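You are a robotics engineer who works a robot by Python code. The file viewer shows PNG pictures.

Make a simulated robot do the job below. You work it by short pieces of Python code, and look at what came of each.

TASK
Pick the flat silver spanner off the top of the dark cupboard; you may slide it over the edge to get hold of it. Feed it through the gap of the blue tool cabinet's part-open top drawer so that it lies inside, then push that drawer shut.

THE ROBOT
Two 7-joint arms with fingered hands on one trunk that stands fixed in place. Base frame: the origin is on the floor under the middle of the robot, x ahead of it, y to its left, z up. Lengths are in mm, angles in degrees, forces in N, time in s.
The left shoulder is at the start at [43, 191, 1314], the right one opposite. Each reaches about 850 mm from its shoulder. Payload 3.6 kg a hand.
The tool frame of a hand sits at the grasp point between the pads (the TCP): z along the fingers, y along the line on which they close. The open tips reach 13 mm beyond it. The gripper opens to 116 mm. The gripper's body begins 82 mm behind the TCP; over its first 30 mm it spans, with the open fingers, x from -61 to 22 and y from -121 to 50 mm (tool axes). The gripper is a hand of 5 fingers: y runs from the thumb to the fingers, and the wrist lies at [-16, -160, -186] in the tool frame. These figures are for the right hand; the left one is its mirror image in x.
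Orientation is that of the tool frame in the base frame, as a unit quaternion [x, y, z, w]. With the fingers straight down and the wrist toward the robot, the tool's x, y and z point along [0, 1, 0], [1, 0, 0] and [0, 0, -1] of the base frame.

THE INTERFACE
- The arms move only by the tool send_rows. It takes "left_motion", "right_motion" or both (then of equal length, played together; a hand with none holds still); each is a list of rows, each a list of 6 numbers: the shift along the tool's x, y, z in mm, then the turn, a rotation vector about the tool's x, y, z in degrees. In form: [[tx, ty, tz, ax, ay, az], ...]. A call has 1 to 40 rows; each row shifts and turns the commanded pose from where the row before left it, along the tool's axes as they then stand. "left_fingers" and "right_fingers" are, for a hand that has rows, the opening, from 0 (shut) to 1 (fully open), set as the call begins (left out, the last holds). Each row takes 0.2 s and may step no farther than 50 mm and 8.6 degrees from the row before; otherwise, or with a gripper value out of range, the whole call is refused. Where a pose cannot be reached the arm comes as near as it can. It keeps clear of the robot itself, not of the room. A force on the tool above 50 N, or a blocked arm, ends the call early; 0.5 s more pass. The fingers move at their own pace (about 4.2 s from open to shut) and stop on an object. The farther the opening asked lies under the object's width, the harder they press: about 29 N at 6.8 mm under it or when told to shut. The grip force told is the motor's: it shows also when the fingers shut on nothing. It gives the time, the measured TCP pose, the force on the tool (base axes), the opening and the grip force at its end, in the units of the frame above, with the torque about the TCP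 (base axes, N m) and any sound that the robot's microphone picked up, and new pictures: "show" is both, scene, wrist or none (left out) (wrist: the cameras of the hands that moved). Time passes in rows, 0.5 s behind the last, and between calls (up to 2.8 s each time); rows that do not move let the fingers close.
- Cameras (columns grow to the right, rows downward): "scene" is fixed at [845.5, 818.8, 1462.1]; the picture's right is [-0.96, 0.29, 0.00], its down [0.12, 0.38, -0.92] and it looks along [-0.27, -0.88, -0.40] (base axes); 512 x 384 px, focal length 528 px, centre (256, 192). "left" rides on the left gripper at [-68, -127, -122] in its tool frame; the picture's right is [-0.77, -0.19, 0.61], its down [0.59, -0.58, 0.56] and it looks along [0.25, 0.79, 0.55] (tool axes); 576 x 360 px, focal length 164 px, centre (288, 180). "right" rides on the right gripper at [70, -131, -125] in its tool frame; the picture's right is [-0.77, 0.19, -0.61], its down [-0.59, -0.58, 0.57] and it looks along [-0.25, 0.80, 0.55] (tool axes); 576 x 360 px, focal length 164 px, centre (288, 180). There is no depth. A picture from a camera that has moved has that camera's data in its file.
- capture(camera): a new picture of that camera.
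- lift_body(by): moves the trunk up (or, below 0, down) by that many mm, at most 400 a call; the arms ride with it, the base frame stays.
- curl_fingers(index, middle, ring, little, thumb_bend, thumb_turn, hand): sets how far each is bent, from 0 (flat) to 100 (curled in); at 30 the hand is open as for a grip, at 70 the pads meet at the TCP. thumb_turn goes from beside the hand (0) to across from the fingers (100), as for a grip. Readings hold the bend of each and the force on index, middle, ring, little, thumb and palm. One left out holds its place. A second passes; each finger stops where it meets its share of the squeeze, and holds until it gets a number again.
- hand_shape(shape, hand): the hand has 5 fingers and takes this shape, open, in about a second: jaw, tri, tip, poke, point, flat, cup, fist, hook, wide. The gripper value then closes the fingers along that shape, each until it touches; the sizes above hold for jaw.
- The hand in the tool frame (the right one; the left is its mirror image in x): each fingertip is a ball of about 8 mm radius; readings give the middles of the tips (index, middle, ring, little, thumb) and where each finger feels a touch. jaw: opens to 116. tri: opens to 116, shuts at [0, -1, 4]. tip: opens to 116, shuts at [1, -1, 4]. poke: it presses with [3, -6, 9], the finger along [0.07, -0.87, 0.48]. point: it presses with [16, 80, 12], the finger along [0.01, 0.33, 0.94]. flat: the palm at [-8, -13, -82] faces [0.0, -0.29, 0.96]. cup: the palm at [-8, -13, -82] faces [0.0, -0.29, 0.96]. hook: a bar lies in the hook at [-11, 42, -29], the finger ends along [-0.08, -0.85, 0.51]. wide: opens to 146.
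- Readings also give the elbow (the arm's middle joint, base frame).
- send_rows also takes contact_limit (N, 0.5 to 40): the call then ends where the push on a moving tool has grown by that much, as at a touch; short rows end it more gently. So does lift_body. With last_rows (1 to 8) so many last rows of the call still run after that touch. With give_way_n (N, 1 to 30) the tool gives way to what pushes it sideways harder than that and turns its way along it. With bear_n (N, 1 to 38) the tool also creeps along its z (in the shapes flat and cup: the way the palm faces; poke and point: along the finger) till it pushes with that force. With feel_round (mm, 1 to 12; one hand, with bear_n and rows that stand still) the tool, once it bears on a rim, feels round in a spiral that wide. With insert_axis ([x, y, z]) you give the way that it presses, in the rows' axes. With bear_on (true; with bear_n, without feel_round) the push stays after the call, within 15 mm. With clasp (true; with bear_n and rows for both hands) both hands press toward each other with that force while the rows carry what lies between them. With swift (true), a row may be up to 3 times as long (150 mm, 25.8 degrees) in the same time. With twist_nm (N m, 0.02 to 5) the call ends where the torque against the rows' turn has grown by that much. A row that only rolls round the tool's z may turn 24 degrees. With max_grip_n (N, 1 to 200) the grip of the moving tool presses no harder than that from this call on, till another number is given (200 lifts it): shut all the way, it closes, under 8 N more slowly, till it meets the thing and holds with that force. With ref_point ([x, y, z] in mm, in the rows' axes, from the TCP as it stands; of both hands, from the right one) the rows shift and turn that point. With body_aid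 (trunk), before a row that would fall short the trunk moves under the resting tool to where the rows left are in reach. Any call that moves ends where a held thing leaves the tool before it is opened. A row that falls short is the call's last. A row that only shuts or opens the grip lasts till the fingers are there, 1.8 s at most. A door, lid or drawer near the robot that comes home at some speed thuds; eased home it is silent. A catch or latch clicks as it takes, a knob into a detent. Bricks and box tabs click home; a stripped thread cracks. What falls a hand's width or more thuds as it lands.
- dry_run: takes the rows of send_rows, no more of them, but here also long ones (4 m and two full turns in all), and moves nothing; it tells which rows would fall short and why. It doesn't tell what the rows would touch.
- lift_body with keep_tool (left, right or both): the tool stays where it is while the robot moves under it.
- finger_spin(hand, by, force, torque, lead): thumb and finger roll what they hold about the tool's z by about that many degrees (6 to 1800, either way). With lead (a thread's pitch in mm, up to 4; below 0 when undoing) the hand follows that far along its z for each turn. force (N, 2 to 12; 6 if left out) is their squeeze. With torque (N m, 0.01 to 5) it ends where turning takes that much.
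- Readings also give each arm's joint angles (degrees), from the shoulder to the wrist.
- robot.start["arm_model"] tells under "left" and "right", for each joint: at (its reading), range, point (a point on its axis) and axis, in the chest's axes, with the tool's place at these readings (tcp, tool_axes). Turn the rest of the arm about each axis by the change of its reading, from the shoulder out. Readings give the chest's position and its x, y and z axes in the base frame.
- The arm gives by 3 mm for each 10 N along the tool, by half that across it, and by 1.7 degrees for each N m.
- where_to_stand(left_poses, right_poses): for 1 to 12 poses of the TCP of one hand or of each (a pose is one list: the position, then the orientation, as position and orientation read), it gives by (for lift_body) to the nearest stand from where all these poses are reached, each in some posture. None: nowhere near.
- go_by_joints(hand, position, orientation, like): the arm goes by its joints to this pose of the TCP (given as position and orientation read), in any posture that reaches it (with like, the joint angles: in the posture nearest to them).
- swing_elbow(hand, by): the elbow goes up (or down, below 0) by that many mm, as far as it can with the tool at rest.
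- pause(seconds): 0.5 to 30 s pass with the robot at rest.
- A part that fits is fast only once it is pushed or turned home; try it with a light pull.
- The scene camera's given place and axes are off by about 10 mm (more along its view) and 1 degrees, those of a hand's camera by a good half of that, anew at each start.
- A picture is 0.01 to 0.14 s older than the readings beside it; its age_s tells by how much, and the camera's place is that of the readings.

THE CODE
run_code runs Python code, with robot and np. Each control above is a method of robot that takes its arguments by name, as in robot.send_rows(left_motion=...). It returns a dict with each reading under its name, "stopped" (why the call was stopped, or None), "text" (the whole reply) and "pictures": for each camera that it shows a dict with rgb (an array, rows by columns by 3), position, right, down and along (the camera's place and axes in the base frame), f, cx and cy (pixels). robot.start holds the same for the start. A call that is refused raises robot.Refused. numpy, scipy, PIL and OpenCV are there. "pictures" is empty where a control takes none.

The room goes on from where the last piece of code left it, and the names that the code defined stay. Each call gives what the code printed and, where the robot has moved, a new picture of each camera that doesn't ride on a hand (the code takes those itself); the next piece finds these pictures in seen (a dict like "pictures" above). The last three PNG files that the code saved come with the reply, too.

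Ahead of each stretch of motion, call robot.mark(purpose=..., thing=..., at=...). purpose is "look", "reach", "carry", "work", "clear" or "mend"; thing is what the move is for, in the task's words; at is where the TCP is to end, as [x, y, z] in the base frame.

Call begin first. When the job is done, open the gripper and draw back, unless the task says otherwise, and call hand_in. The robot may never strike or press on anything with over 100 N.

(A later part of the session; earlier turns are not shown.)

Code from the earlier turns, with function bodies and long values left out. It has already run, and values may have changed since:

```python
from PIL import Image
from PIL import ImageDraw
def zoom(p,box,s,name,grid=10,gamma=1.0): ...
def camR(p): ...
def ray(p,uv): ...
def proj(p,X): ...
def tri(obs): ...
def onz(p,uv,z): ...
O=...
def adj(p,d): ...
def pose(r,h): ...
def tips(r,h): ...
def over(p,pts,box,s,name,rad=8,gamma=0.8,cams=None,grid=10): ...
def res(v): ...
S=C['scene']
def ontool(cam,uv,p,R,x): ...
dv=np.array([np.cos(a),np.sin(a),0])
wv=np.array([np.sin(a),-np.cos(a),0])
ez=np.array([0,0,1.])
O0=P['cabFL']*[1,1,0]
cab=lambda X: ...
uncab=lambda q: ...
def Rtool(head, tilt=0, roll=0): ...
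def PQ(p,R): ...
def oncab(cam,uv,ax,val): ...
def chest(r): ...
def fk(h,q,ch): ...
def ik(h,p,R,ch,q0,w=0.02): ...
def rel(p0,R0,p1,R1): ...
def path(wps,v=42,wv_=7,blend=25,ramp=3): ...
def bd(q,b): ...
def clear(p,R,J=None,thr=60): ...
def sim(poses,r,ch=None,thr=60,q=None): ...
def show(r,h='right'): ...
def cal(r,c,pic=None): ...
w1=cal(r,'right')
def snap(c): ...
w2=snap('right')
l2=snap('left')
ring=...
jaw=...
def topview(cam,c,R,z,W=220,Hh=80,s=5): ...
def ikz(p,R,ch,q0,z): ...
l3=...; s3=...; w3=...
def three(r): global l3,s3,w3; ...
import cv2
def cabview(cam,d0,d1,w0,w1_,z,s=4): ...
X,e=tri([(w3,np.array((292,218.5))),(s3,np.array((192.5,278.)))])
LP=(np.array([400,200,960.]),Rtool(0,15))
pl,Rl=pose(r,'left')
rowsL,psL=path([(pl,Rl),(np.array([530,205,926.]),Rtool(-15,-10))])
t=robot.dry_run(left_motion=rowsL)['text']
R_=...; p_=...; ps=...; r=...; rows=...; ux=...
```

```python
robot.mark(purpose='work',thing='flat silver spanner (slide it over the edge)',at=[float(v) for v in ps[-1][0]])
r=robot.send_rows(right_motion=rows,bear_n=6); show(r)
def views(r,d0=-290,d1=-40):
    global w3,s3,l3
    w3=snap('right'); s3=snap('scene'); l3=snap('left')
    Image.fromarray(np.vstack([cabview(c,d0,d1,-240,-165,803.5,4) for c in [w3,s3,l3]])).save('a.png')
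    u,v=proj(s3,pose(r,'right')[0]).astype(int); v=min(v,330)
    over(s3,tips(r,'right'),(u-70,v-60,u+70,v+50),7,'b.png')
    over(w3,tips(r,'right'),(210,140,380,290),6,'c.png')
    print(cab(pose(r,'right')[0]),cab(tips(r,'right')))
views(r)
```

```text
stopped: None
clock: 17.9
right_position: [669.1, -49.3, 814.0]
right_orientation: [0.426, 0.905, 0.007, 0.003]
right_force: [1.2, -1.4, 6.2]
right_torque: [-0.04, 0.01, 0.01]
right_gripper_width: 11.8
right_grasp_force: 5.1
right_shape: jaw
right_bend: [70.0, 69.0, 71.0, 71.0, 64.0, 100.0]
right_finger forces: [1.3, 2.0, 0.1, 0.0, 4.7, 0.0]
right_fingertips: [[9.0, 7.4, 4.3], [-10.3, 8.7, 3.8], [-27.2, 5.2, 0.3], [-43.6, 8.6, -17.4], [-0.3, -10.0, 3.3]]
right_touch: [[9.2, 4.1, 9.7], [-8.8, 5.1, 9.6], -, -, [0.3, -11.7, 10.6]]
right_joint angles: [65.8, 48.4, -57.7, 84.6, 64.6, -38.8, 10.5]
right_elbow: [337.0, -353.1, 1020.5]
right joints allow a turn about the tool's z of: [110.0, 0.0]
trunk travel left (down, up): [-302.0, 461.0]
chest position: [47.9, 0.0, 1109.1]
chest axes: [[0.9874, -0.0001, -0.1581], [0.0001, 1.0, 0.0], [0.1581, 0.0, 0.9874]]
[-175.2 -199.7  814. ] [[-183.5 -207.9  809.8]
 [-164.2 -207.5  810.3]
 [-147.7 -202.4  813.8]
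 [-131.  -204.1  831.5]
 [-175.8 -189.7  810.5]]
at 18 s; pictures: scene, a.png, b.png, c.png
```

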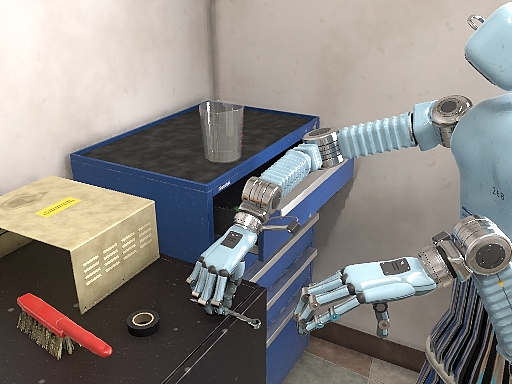

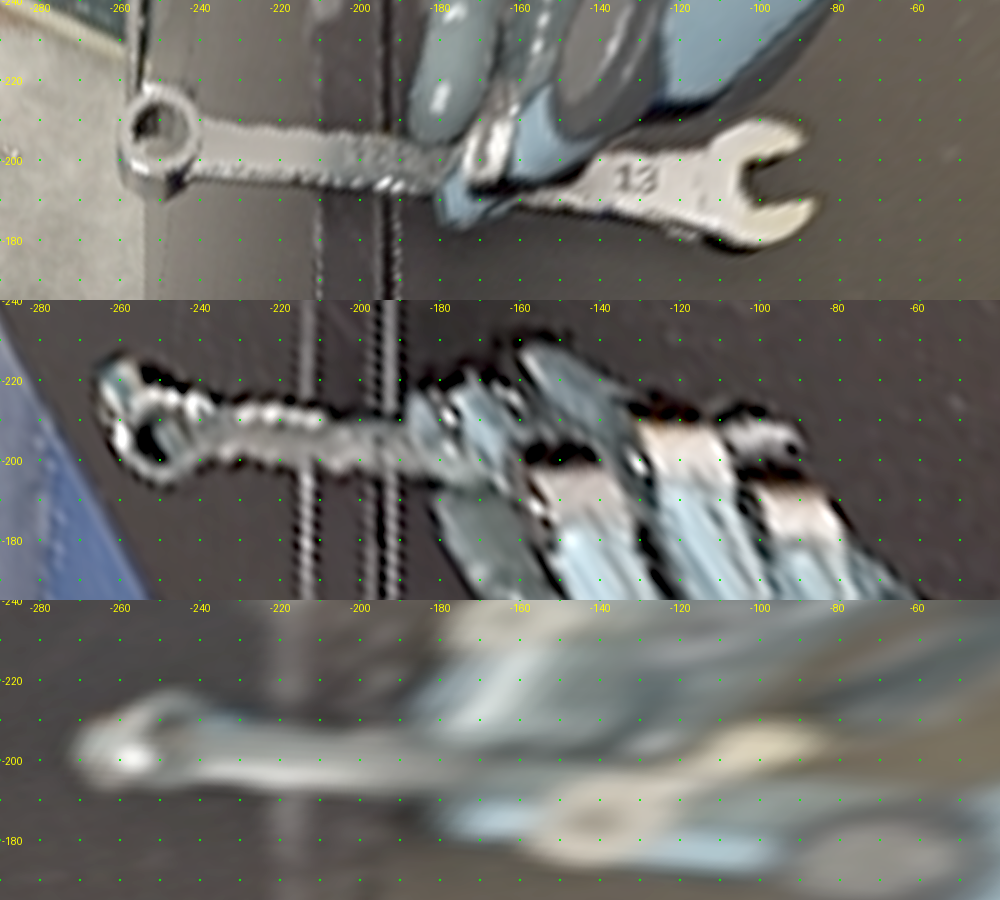

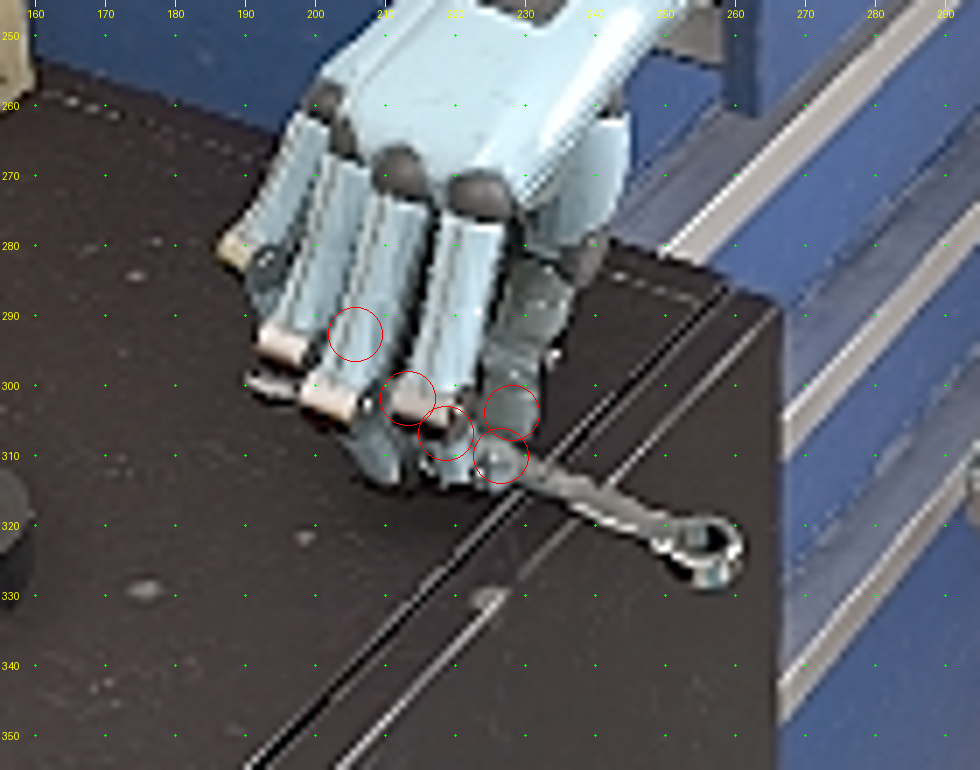

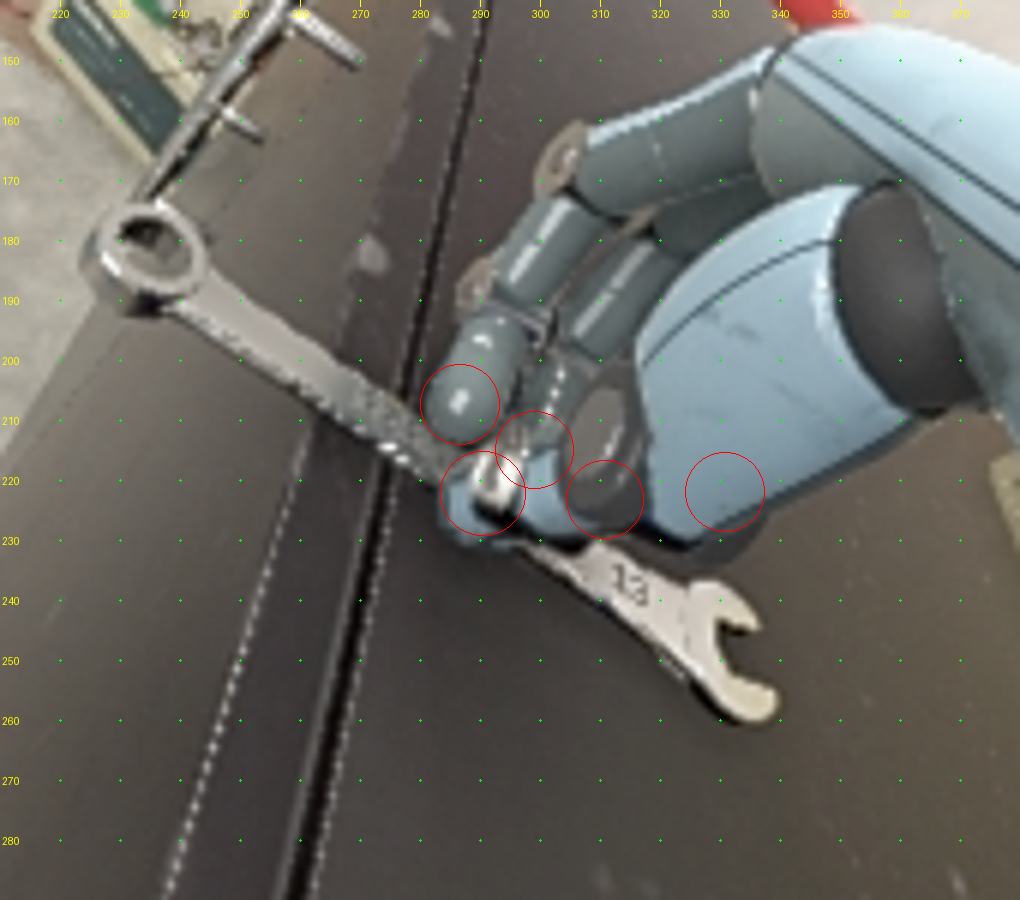

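```python
p_,R_=pose(r,'right')
def tr(v): return [float(x) for x in R_.T@np.asarray(v,float)]+[0,0,0]
robot.mark(purpose='work',thing='flat silver spanner (slide it over the edge)',at=[float(v) for v in p_+ux*10])
r=robot.send_rows(right_motion=[tr(ux*3),tr(ux*4),tr(ux*3)],bear_n=6)
print(r['stopped'],r['right_position'],r['right_force'],r['right_finger forces'],cab(r['right_position']))
p_,R_=pose(r,'right')
robot.mark(purpose='reach',thing='overhanging shank of the flat silver spanner',at=[float(v) for v in p_+ux*39-7.5*ez])
rows=[tr(ez*1.5),tr(ez*2),tr(ez*1.5),tr(ux*3),tr(ux*8),tr(ux*12),tr(ux*10),tr(ux*6-2*ez)]
r=robot.send_rows(right_motion=rows,right_fingers=0.27); show(r)
views(r)
```

```text
None [664.8, -40.3, 814.0] [0.8, -2.0, 6.1] [0.9, 1.7, 0.0, 0.0, 5.3, 0.1] [-184.6 -203.   814. ]
stopped: None
clock: 20.9
right_position: [637.3, -9.8, 812.6]
right_orientation: [0.425, 0.905, 0.006, 0.002]
right_force: [-0.4, 0.6, -0.3]
right_torque: [-0.03, 0.0, -0.01]
right_gripper_width: 31.4
right_grasp_force: 0.0
right_shape: jaw
right_bend: [59.0, 59.0, 59.0, 59.0, 59.0, 100.0]
right_finger forces: [0.1, 0.0, 0.0, 0.0, 0.0, 0.0]
right_fingertips: [[8.6, 24.3, 5.1], [-10.2, 22.8, 4.7], [-27.3, 23.8, 0.0], [-42.9, 27.3, -17.7], [0.2, -25.3, 4.0]]
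right_joint angles: [64.2, 46.4, -57.2, 92.8, 53.4, -43.5, 22.6]
right_elbow: [338.1, -348.7, 1008.5]
right joints allow a turn about the tool's z of: [110.0, -10.0]
trunk travel left (down, up): [-302.0, 460.0]
chest position: [48.3, 0.1, 1109.0]
chest axes: [[0.9874, -0.0001, -0.1586], [0.0001, 1.0, -0.0001], [0.1586, 0.0001, 0.9874]]
[-225.7 -204.9  812.6] [[-232.1 -229.9  807.8]
 [-213.5 -226.7  808.2]
 [-196.4 -226.2  812.9]
 [-180.5 -228.1  830.6]
 [-228.1 -179.7  808.3]]
at 21 s; pictures: scene, a.png, b.png, c.png
```

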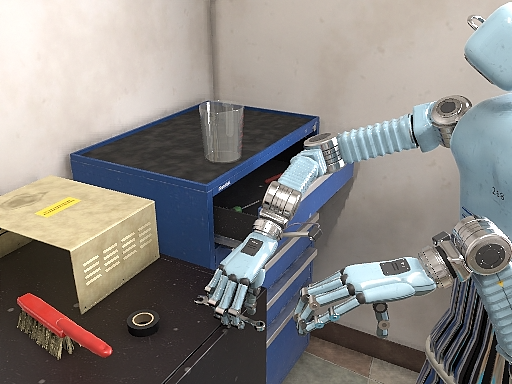

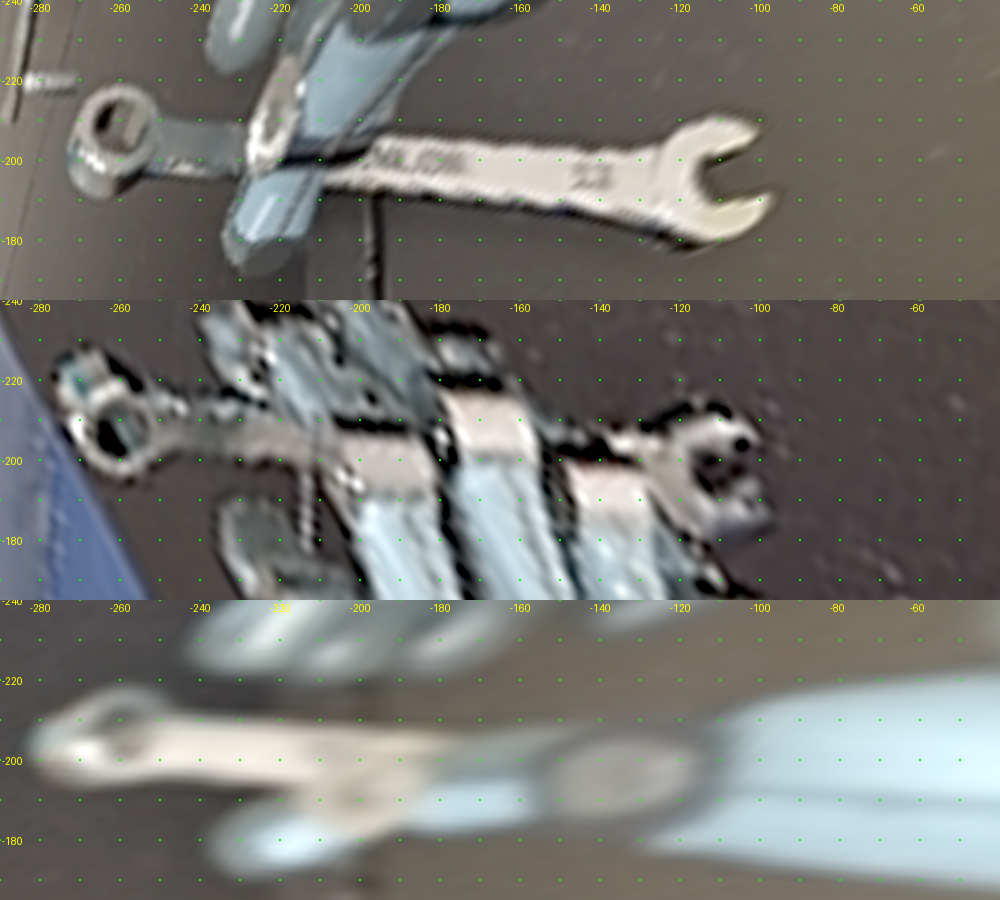

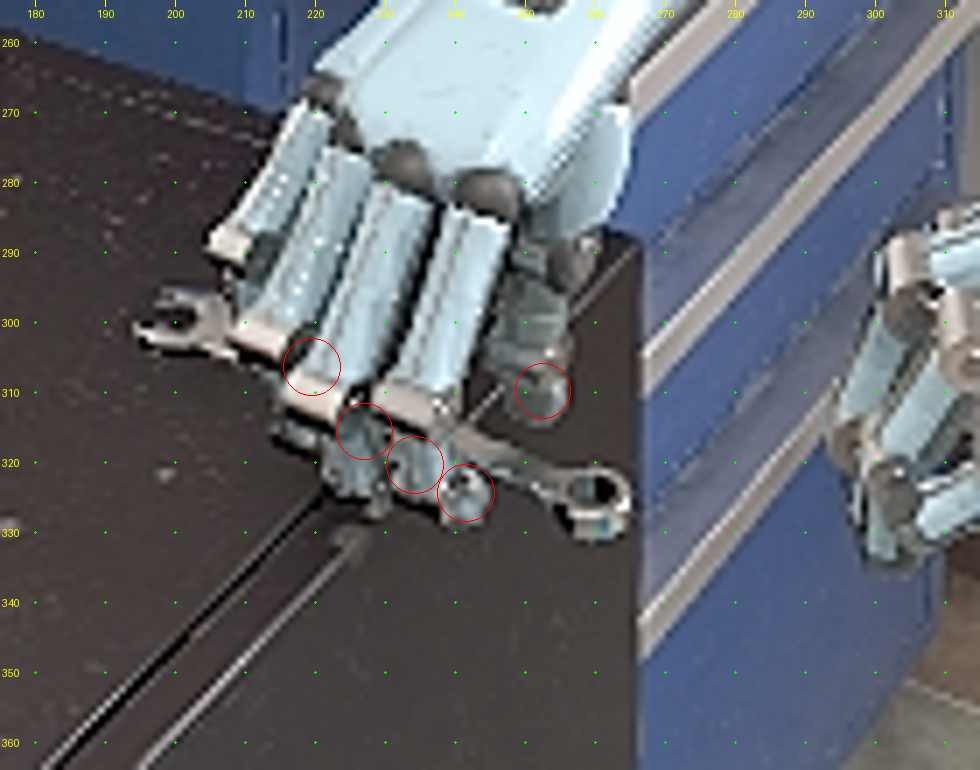

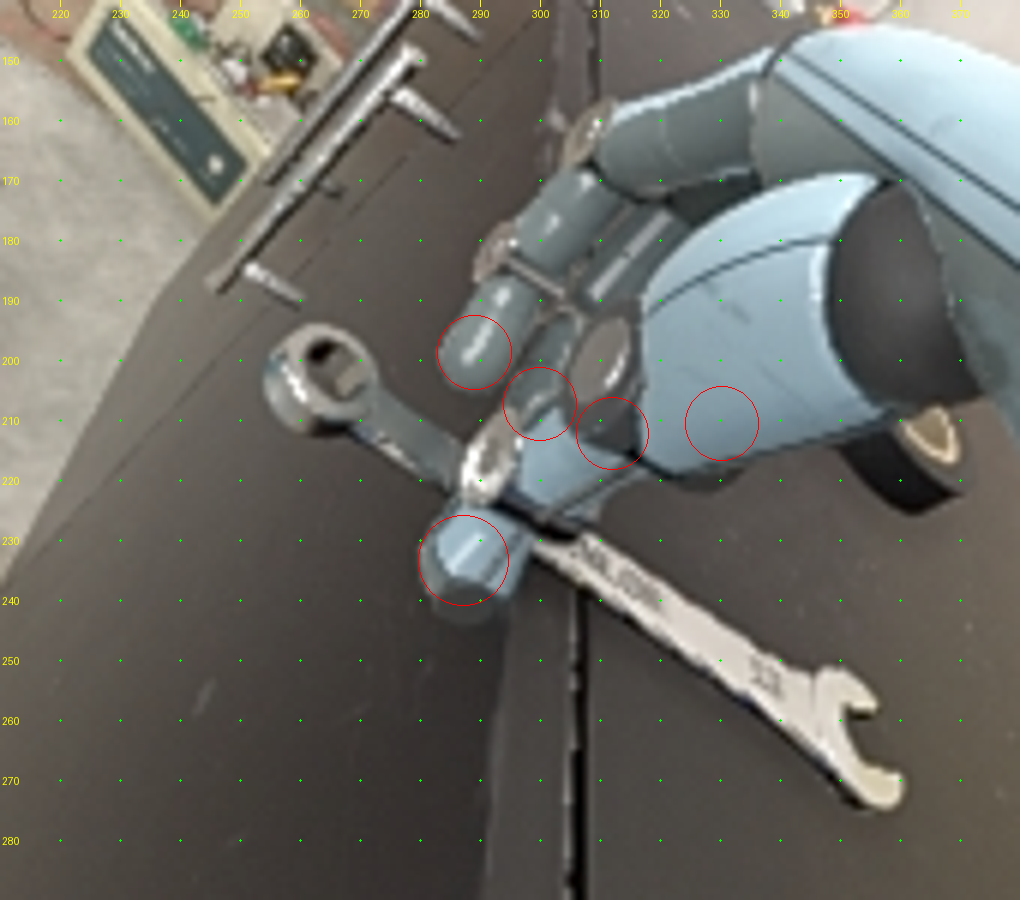

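```python
p_,R_=pose(r,'right')
rows=[tr(ux*2-1.5*ez),tr(ux*1-2*ez),tr(-1.5*ez),tr(-1*ez),tr(-1*ez),tr(-.7*ez)]
r=robot.send_rows(right_motion=rows,right_fingers=0.2,contact_limit=3); show(r)
views(r)
```

```text
stopped: None
clock: 22.3
right_position: [635.5, -6.9, 805.8]
right_orientation: [0.424, 0.905, 0.007, 0.001]
right_force: [-0.8, 0.6, 0.7]
right_torque: [0.0, -0.04, 0.0]
right_gripper_width: 23.1
right_grasp_force: 0.1
right_shape: jaw
right_bend: [62.0, 62.0, 62.0, 62.0, 61.0, 100.0]
right_finger forces: [0.0, 0.2, 0.3, 0.0, 0.0, 0.1]
right_fingertips: [[9.6, 18.2, 4.6], [-9.9, 20.3, 4.2], [-26.4, 20.6, 0.0], [-43.0, 23.2, -16.9], [0.2, -20.4, 5.2]]
right_touch: [-, -, [-30.6, 16.7, 8.1], -, -]
right_joint angles: [63.6, 45.7, -57.4, 92.5, 52.3, -43.0, 23.0]
right_elbow: [334.7, -346.4, 1004.6]
right joints allow a turn about the tool's z of: [100.0, -10.0]
trunk travel left (down, up): [-302.0, 460.0]
chest position: [48.2, 0.1, 1109.0]
chest axes: [[0.9874, 0.0, -0.1585], [0.0, 1.0, -0.0001], [0.1585, 0.0001, 0.9874]]
[-229.  -205.6  805.8] [[-237.  -224.6  801.5]
 [-217.4 -225.1  801.8]
 [-200.9 -223.9  806. ]
 [-184.1 -224.8  822.8]
 [-231.  -185.4  800.3]]
at 22 s; pictures: scene, a.png, b.png, c.png
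```

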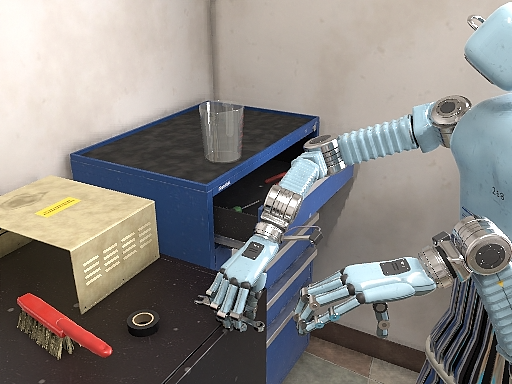

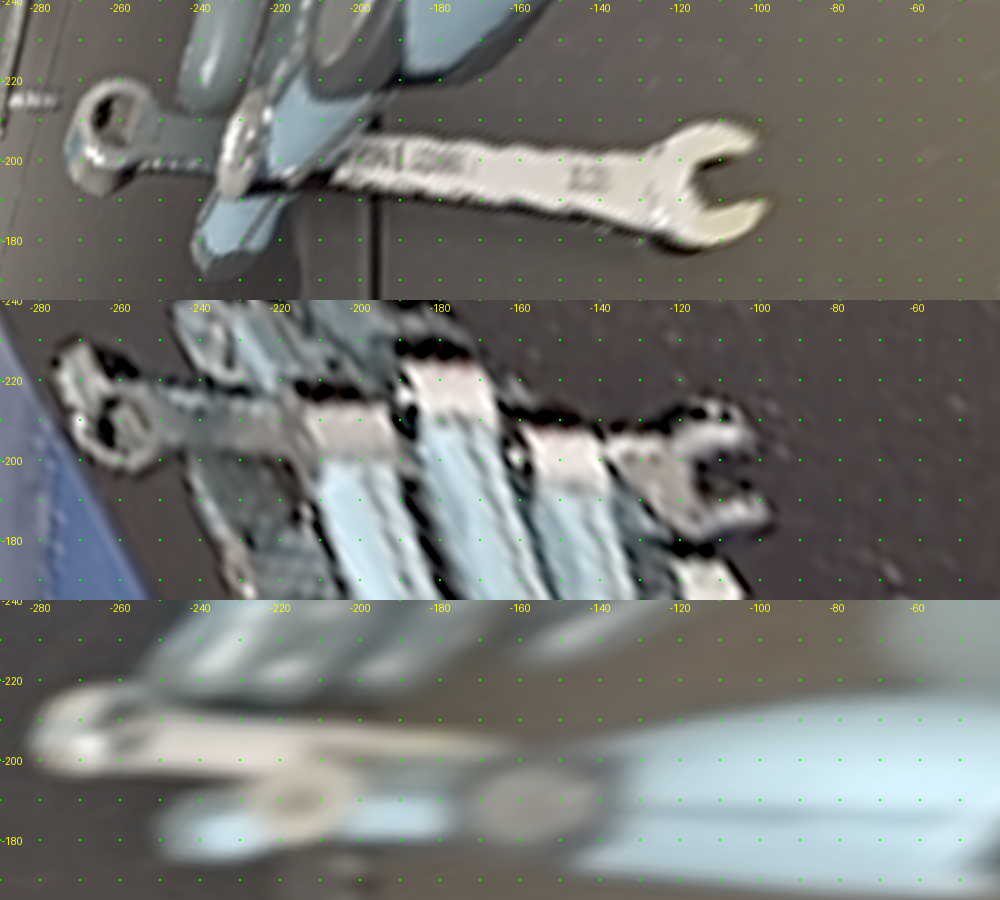

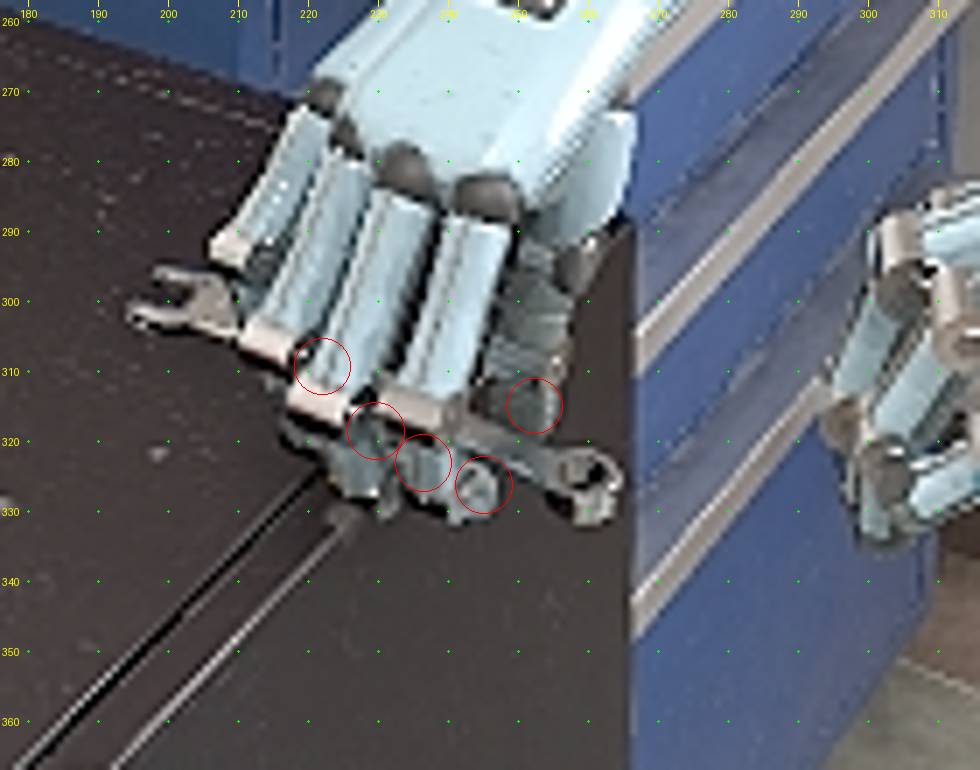

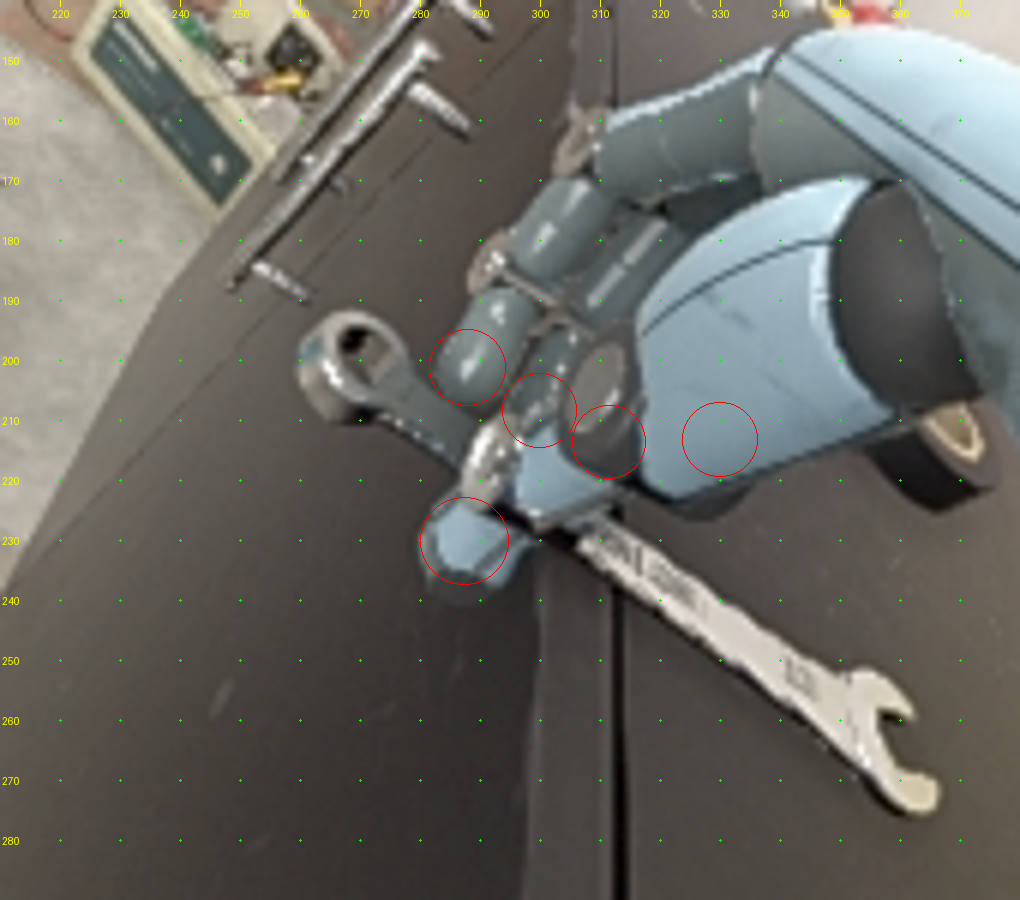

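```python
r=robot.send_rows(right_motion=[[0]*6]*5,right_fingers=0,max_grip_n=16); show(r)
views(r)
```

```text
stopped: None
clock: 24.3
right_position: [635.4, -7.1, 805.4]
right_orientation: [0.425, 0.905, 0.006, 0.0]
right_force: [0.2, -0.6, 0.1]
right_mean force: [-0.09, 0.07, -0.07]
right_torque: [-0.02, 0.0, -0.01]
right_gripper_width: 7.7
right_grasp_force: 16.0
right_shape: jaw
right_bend: [69.0, 69.0, 70.0, 72.0, 65.0, 100.0]
right_finger forces: [9.2, 4.5, 0.9, 0.0, 14.4, 0.0]
right_fingertips: [[8.2, 8.8, 4.7], [-8.5, 9.2, 4.2], [-28.0, 8.4, -0.6], [-43.4, 5.2, -15.4], [0.3, -14.9, 3.3]]
right_touch: [[8.0, 4.0, 5.1], [-9.2, 3.5, 4.4], [-27.3, 3.2, 2.4], -, [0.2, -9.7, 4.3]]
right_joint angles: [63.6, 45.7, -57.4, 92.5, 52.3, -43.0, 23.0]
right_elbow: [334.7, -346.4, 1004.6]
right joints allow a turn about the tool's z of: [100.0, -10.0]
trunk travel left (down, up): [-302.0, 460.0]
chest position: [48.3, 0.1, 1109.0]
chest axes: [[0.9874, -0.0001, -0.1585], [0.0001, 1.0, 0.0], [0.1585, 0.0, 0.9874]]
[-228.9 -205.4  805.4] [[-236.3 -214.9  800.8]
 [-219.7 -213.9  801.3]
 [-200.3 -211.3  805.9]
 [-185.2 -206.6  820.6]
 [-230.5 -190.6  801.9]]
at 24 s; pictures: scene, a.png, b.png, c.png
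```

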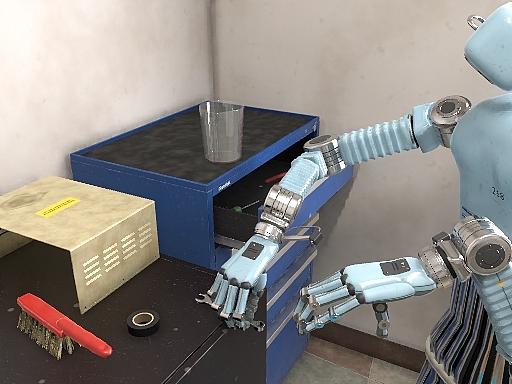

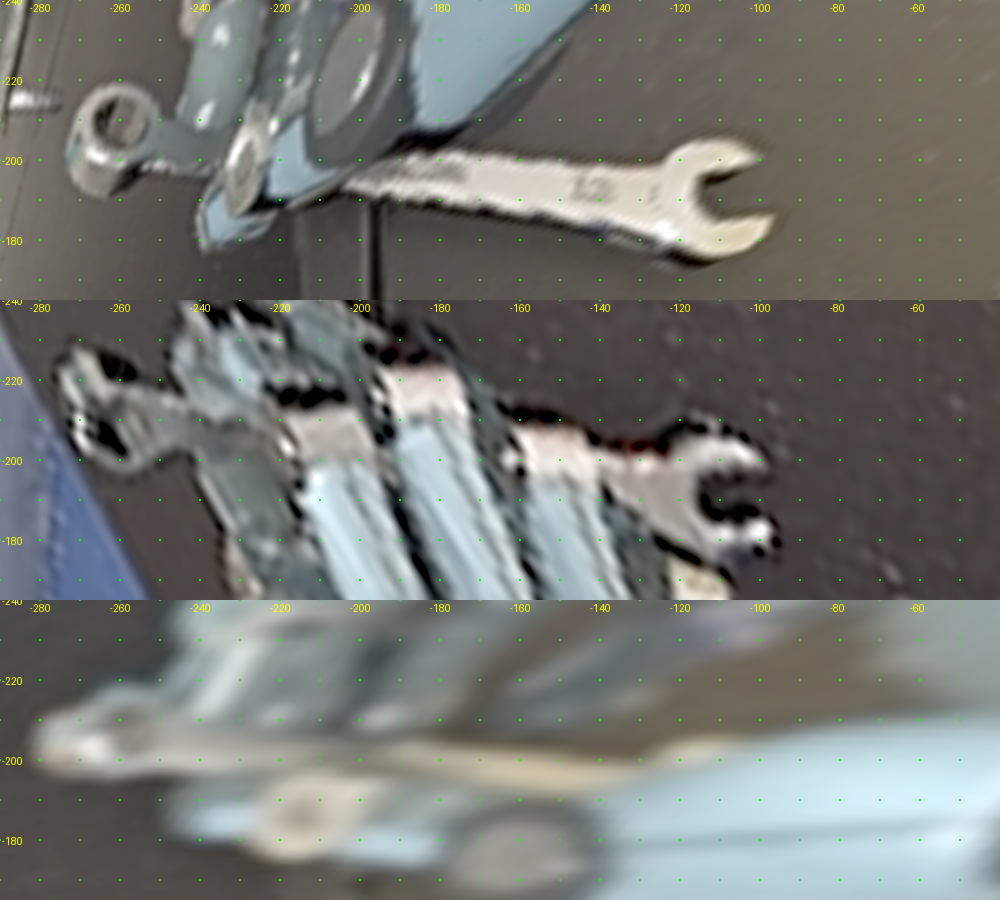

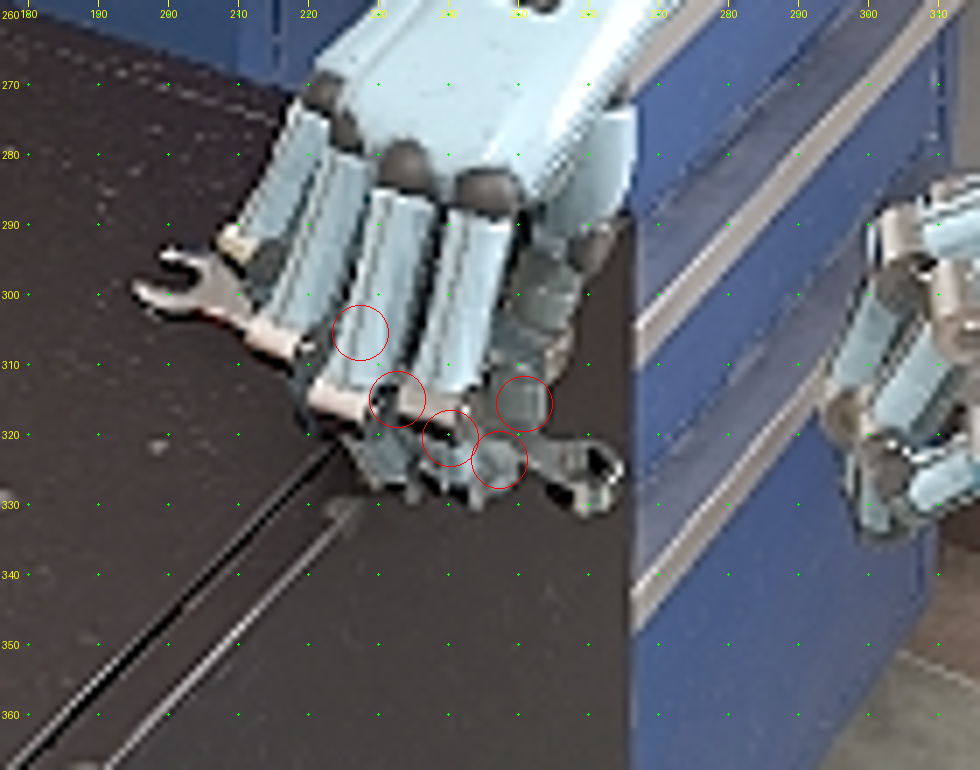

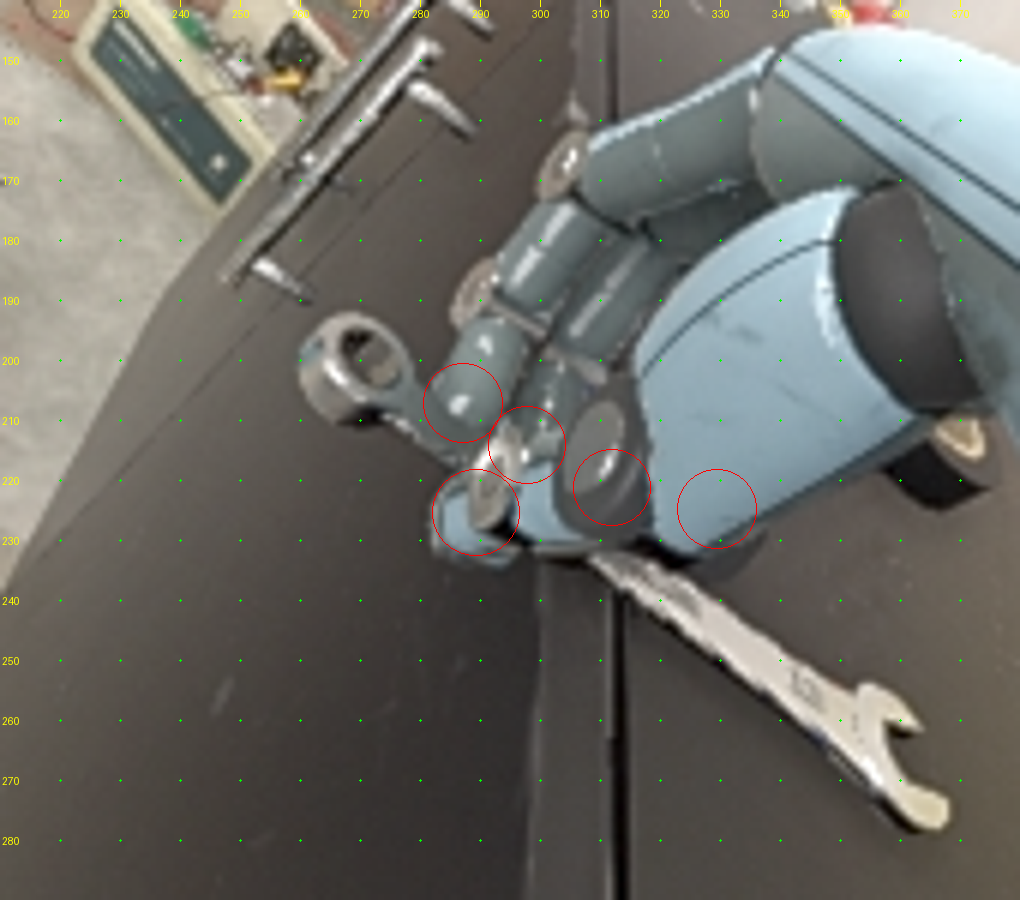

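```python
wg=w3; rg=r
p_,R_=pose(r,'right')
Dp=uncab([-87,200,818])
robot.mark(purpose='carry',thing='flat silver spanner',at=[float(v) for v in Dp])
rows=[tr(3*ez),tr(6*ez),tr(8*ez+3*dv),tr(7*ez+9*dv+3*wv),tr(5*ez+12*dv+4*wv),tr(4*ez+10*dv+4*wv),tr(2*ez+4*dv+2*wv)]
r=robot.send_rows(right_motion=rows); show(r)
SP=np.array([[31,-2,4.5],[-112,-6,3]],float)
def held(r):
    global w3,s3,l3
    w3=snap('right'); s3=snap('scene'); l3=snap('left')
    p,R=pose(r,'right'); pts=np.r_[tips(r,'right'),p+SP@R.T]
    u,v=proj(s3,p).astype(int); v=min(v,330)
    over(s3,pts,(u-80,v-80,u+80,v+50),6,'b.png')
    over(w3,pts,(210,140,400,310),5,'c.png')
    print(cab(p))
held(r)
```

```text
stopped: None
clock: 26.1
right_position: [653.1, -42.7, 838.9]
right_orientation: [0.425, 0.905, 0.008, 0.001]
right_force: [0.2, 0.3, 0.6]
right_torque: [0.02, 0.03, -0.01]
right_gripper_width: 7.7
right_grasp_force: 15.9
right_shape: jaw
right_bend: [69.0, 69.0, 70.0, 72.0, 65.0, 100.0]
right_finger forces: [9.2, 4.6, 1.1, 0.0, 14.7, 0.1]
right_fingertips: [[8.2, 8.8, 4.7], [-10.4, 9.2, 4.8], [-27.3, 6.4, 0.3], [-44.4, 6.0, -15.8], [0.3, -14.9, 3.3]]
right_touch: [[8.1, 3.6, 4.3], [-10.2, 3.9, 3.7], [-30.6, 3.1, 7.3], -, [-0.9, -8.9, 3.8]]
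right_joint angles: [65.9, 50.9, -55.5, 91.3, 62.7, -43.1, 15.2]
right_elbow: [335.4, -361.6, 1026.1]
right joints allow a turn about the tool's z of: [110.0, -10.0]
trunk travel left (down, up): [-302.0, 460.0]
chest position: [48.3, 0.0, 1109.0]
chest axes: [[0.9874, 0.0, -0.1585], [0.0001, 1.0, 0.0], [0.1585, 0.0, 0.9874]]
[-191.2 -192.9  838.9]
at 26 s; pictures: scene, b.png, c.png
```

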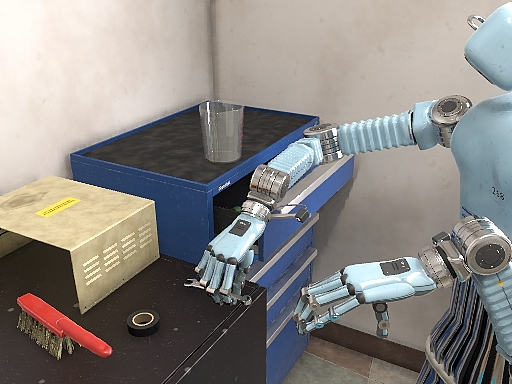

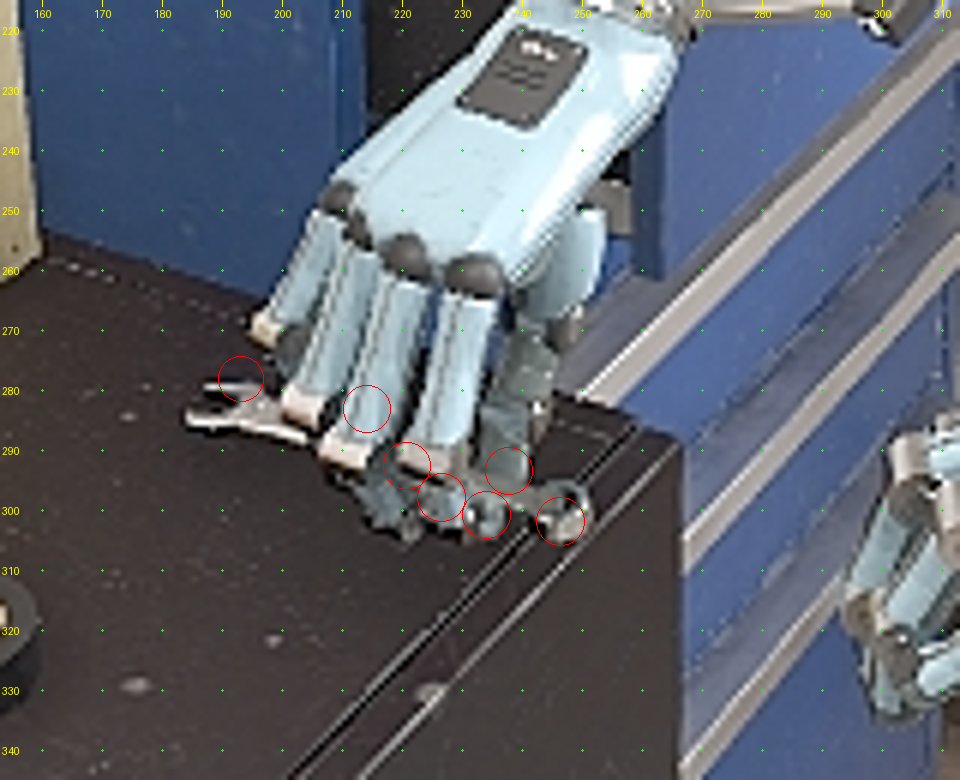

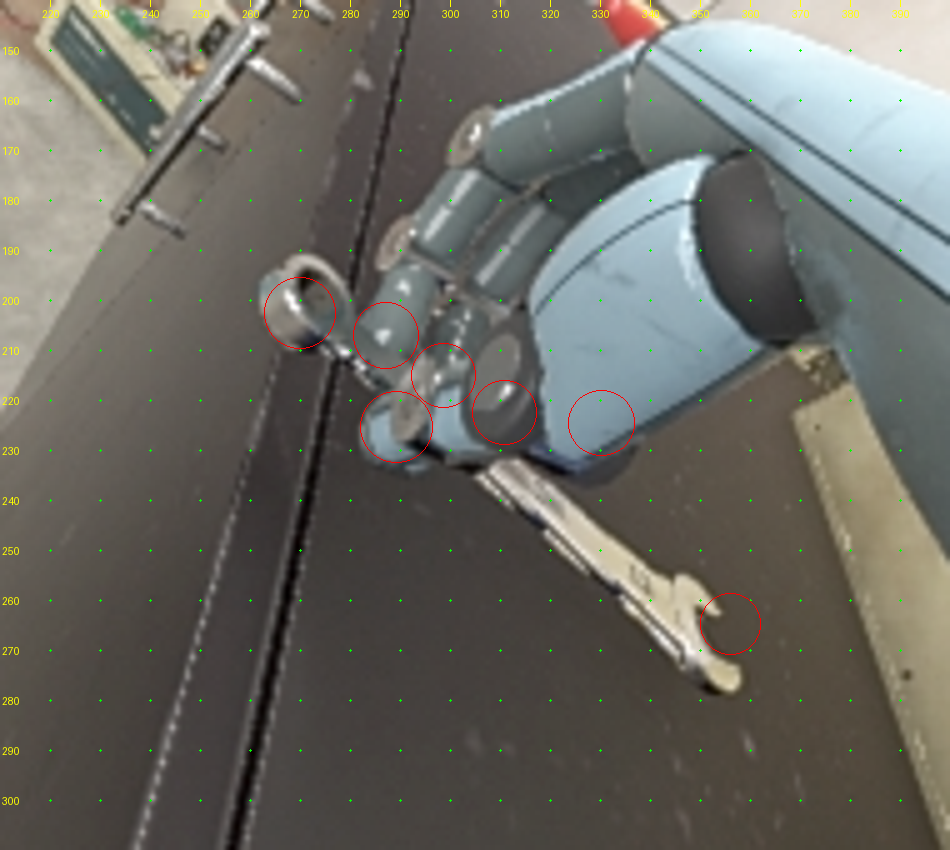

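```python
wa=w3
r=robot.pause(seconds=1.0); print(r['right_finger forces'],r['right_touch'],r['right_fingertips'],r['right_gripper_width'])
held(r)
Image.fromarray(np.hstack([cv2.resize(x['rgb'][180:290,250:375],None,fx=4,fy=4,interpolation=cv2.INTER_CUBIC) for x in [wg,wa,w3]])).save('a.png')
p_,R_=pose(r,'right')
for n,a,b in [('tipFar(thumb side)',(357.5,274.5),(187,279.2)),('tipNear',(353.5,262.5),(184,284.5))]:
    X,e=tri([(w3,np.array(a)),(s3,np.array(b))]); print(n,(X-p_)@R_,e)
u,v=proj(l3,p_).astype(int); over(l3,tips(r,'right'),(u-40,v-40,u+40,v+30),10,'b.png')
```

```text
[9.2, 4.6, 1.1, 0.0, 14.7, 0.0] [[8.1, 3.8, 4.5], [-9.9, 4.3, 3.6], [-30.0, 3.8, 7.5], None, [-1.0, -9.6, 3.8]] [[8.2, 8.8, 4.7], [-10.4, 9.2, 4.8], [-27.3, 6.4, 0.3], [-44.4, 6.0, -15.8], [0.3, -14.9, 3.3]] 7.7
[-191.2 -193.   838.7]
tipFar(thumb side) [-131.    -7.5   14.4] [array([1. , 0.2]), array([0.3, 0.6])]
tipNear [-126.5    8.2   16.5] [array([0.1, 0. ]), array([0. , 0.1])]
at 27 s; pictures: scene, c.png, a.png, b.png
```

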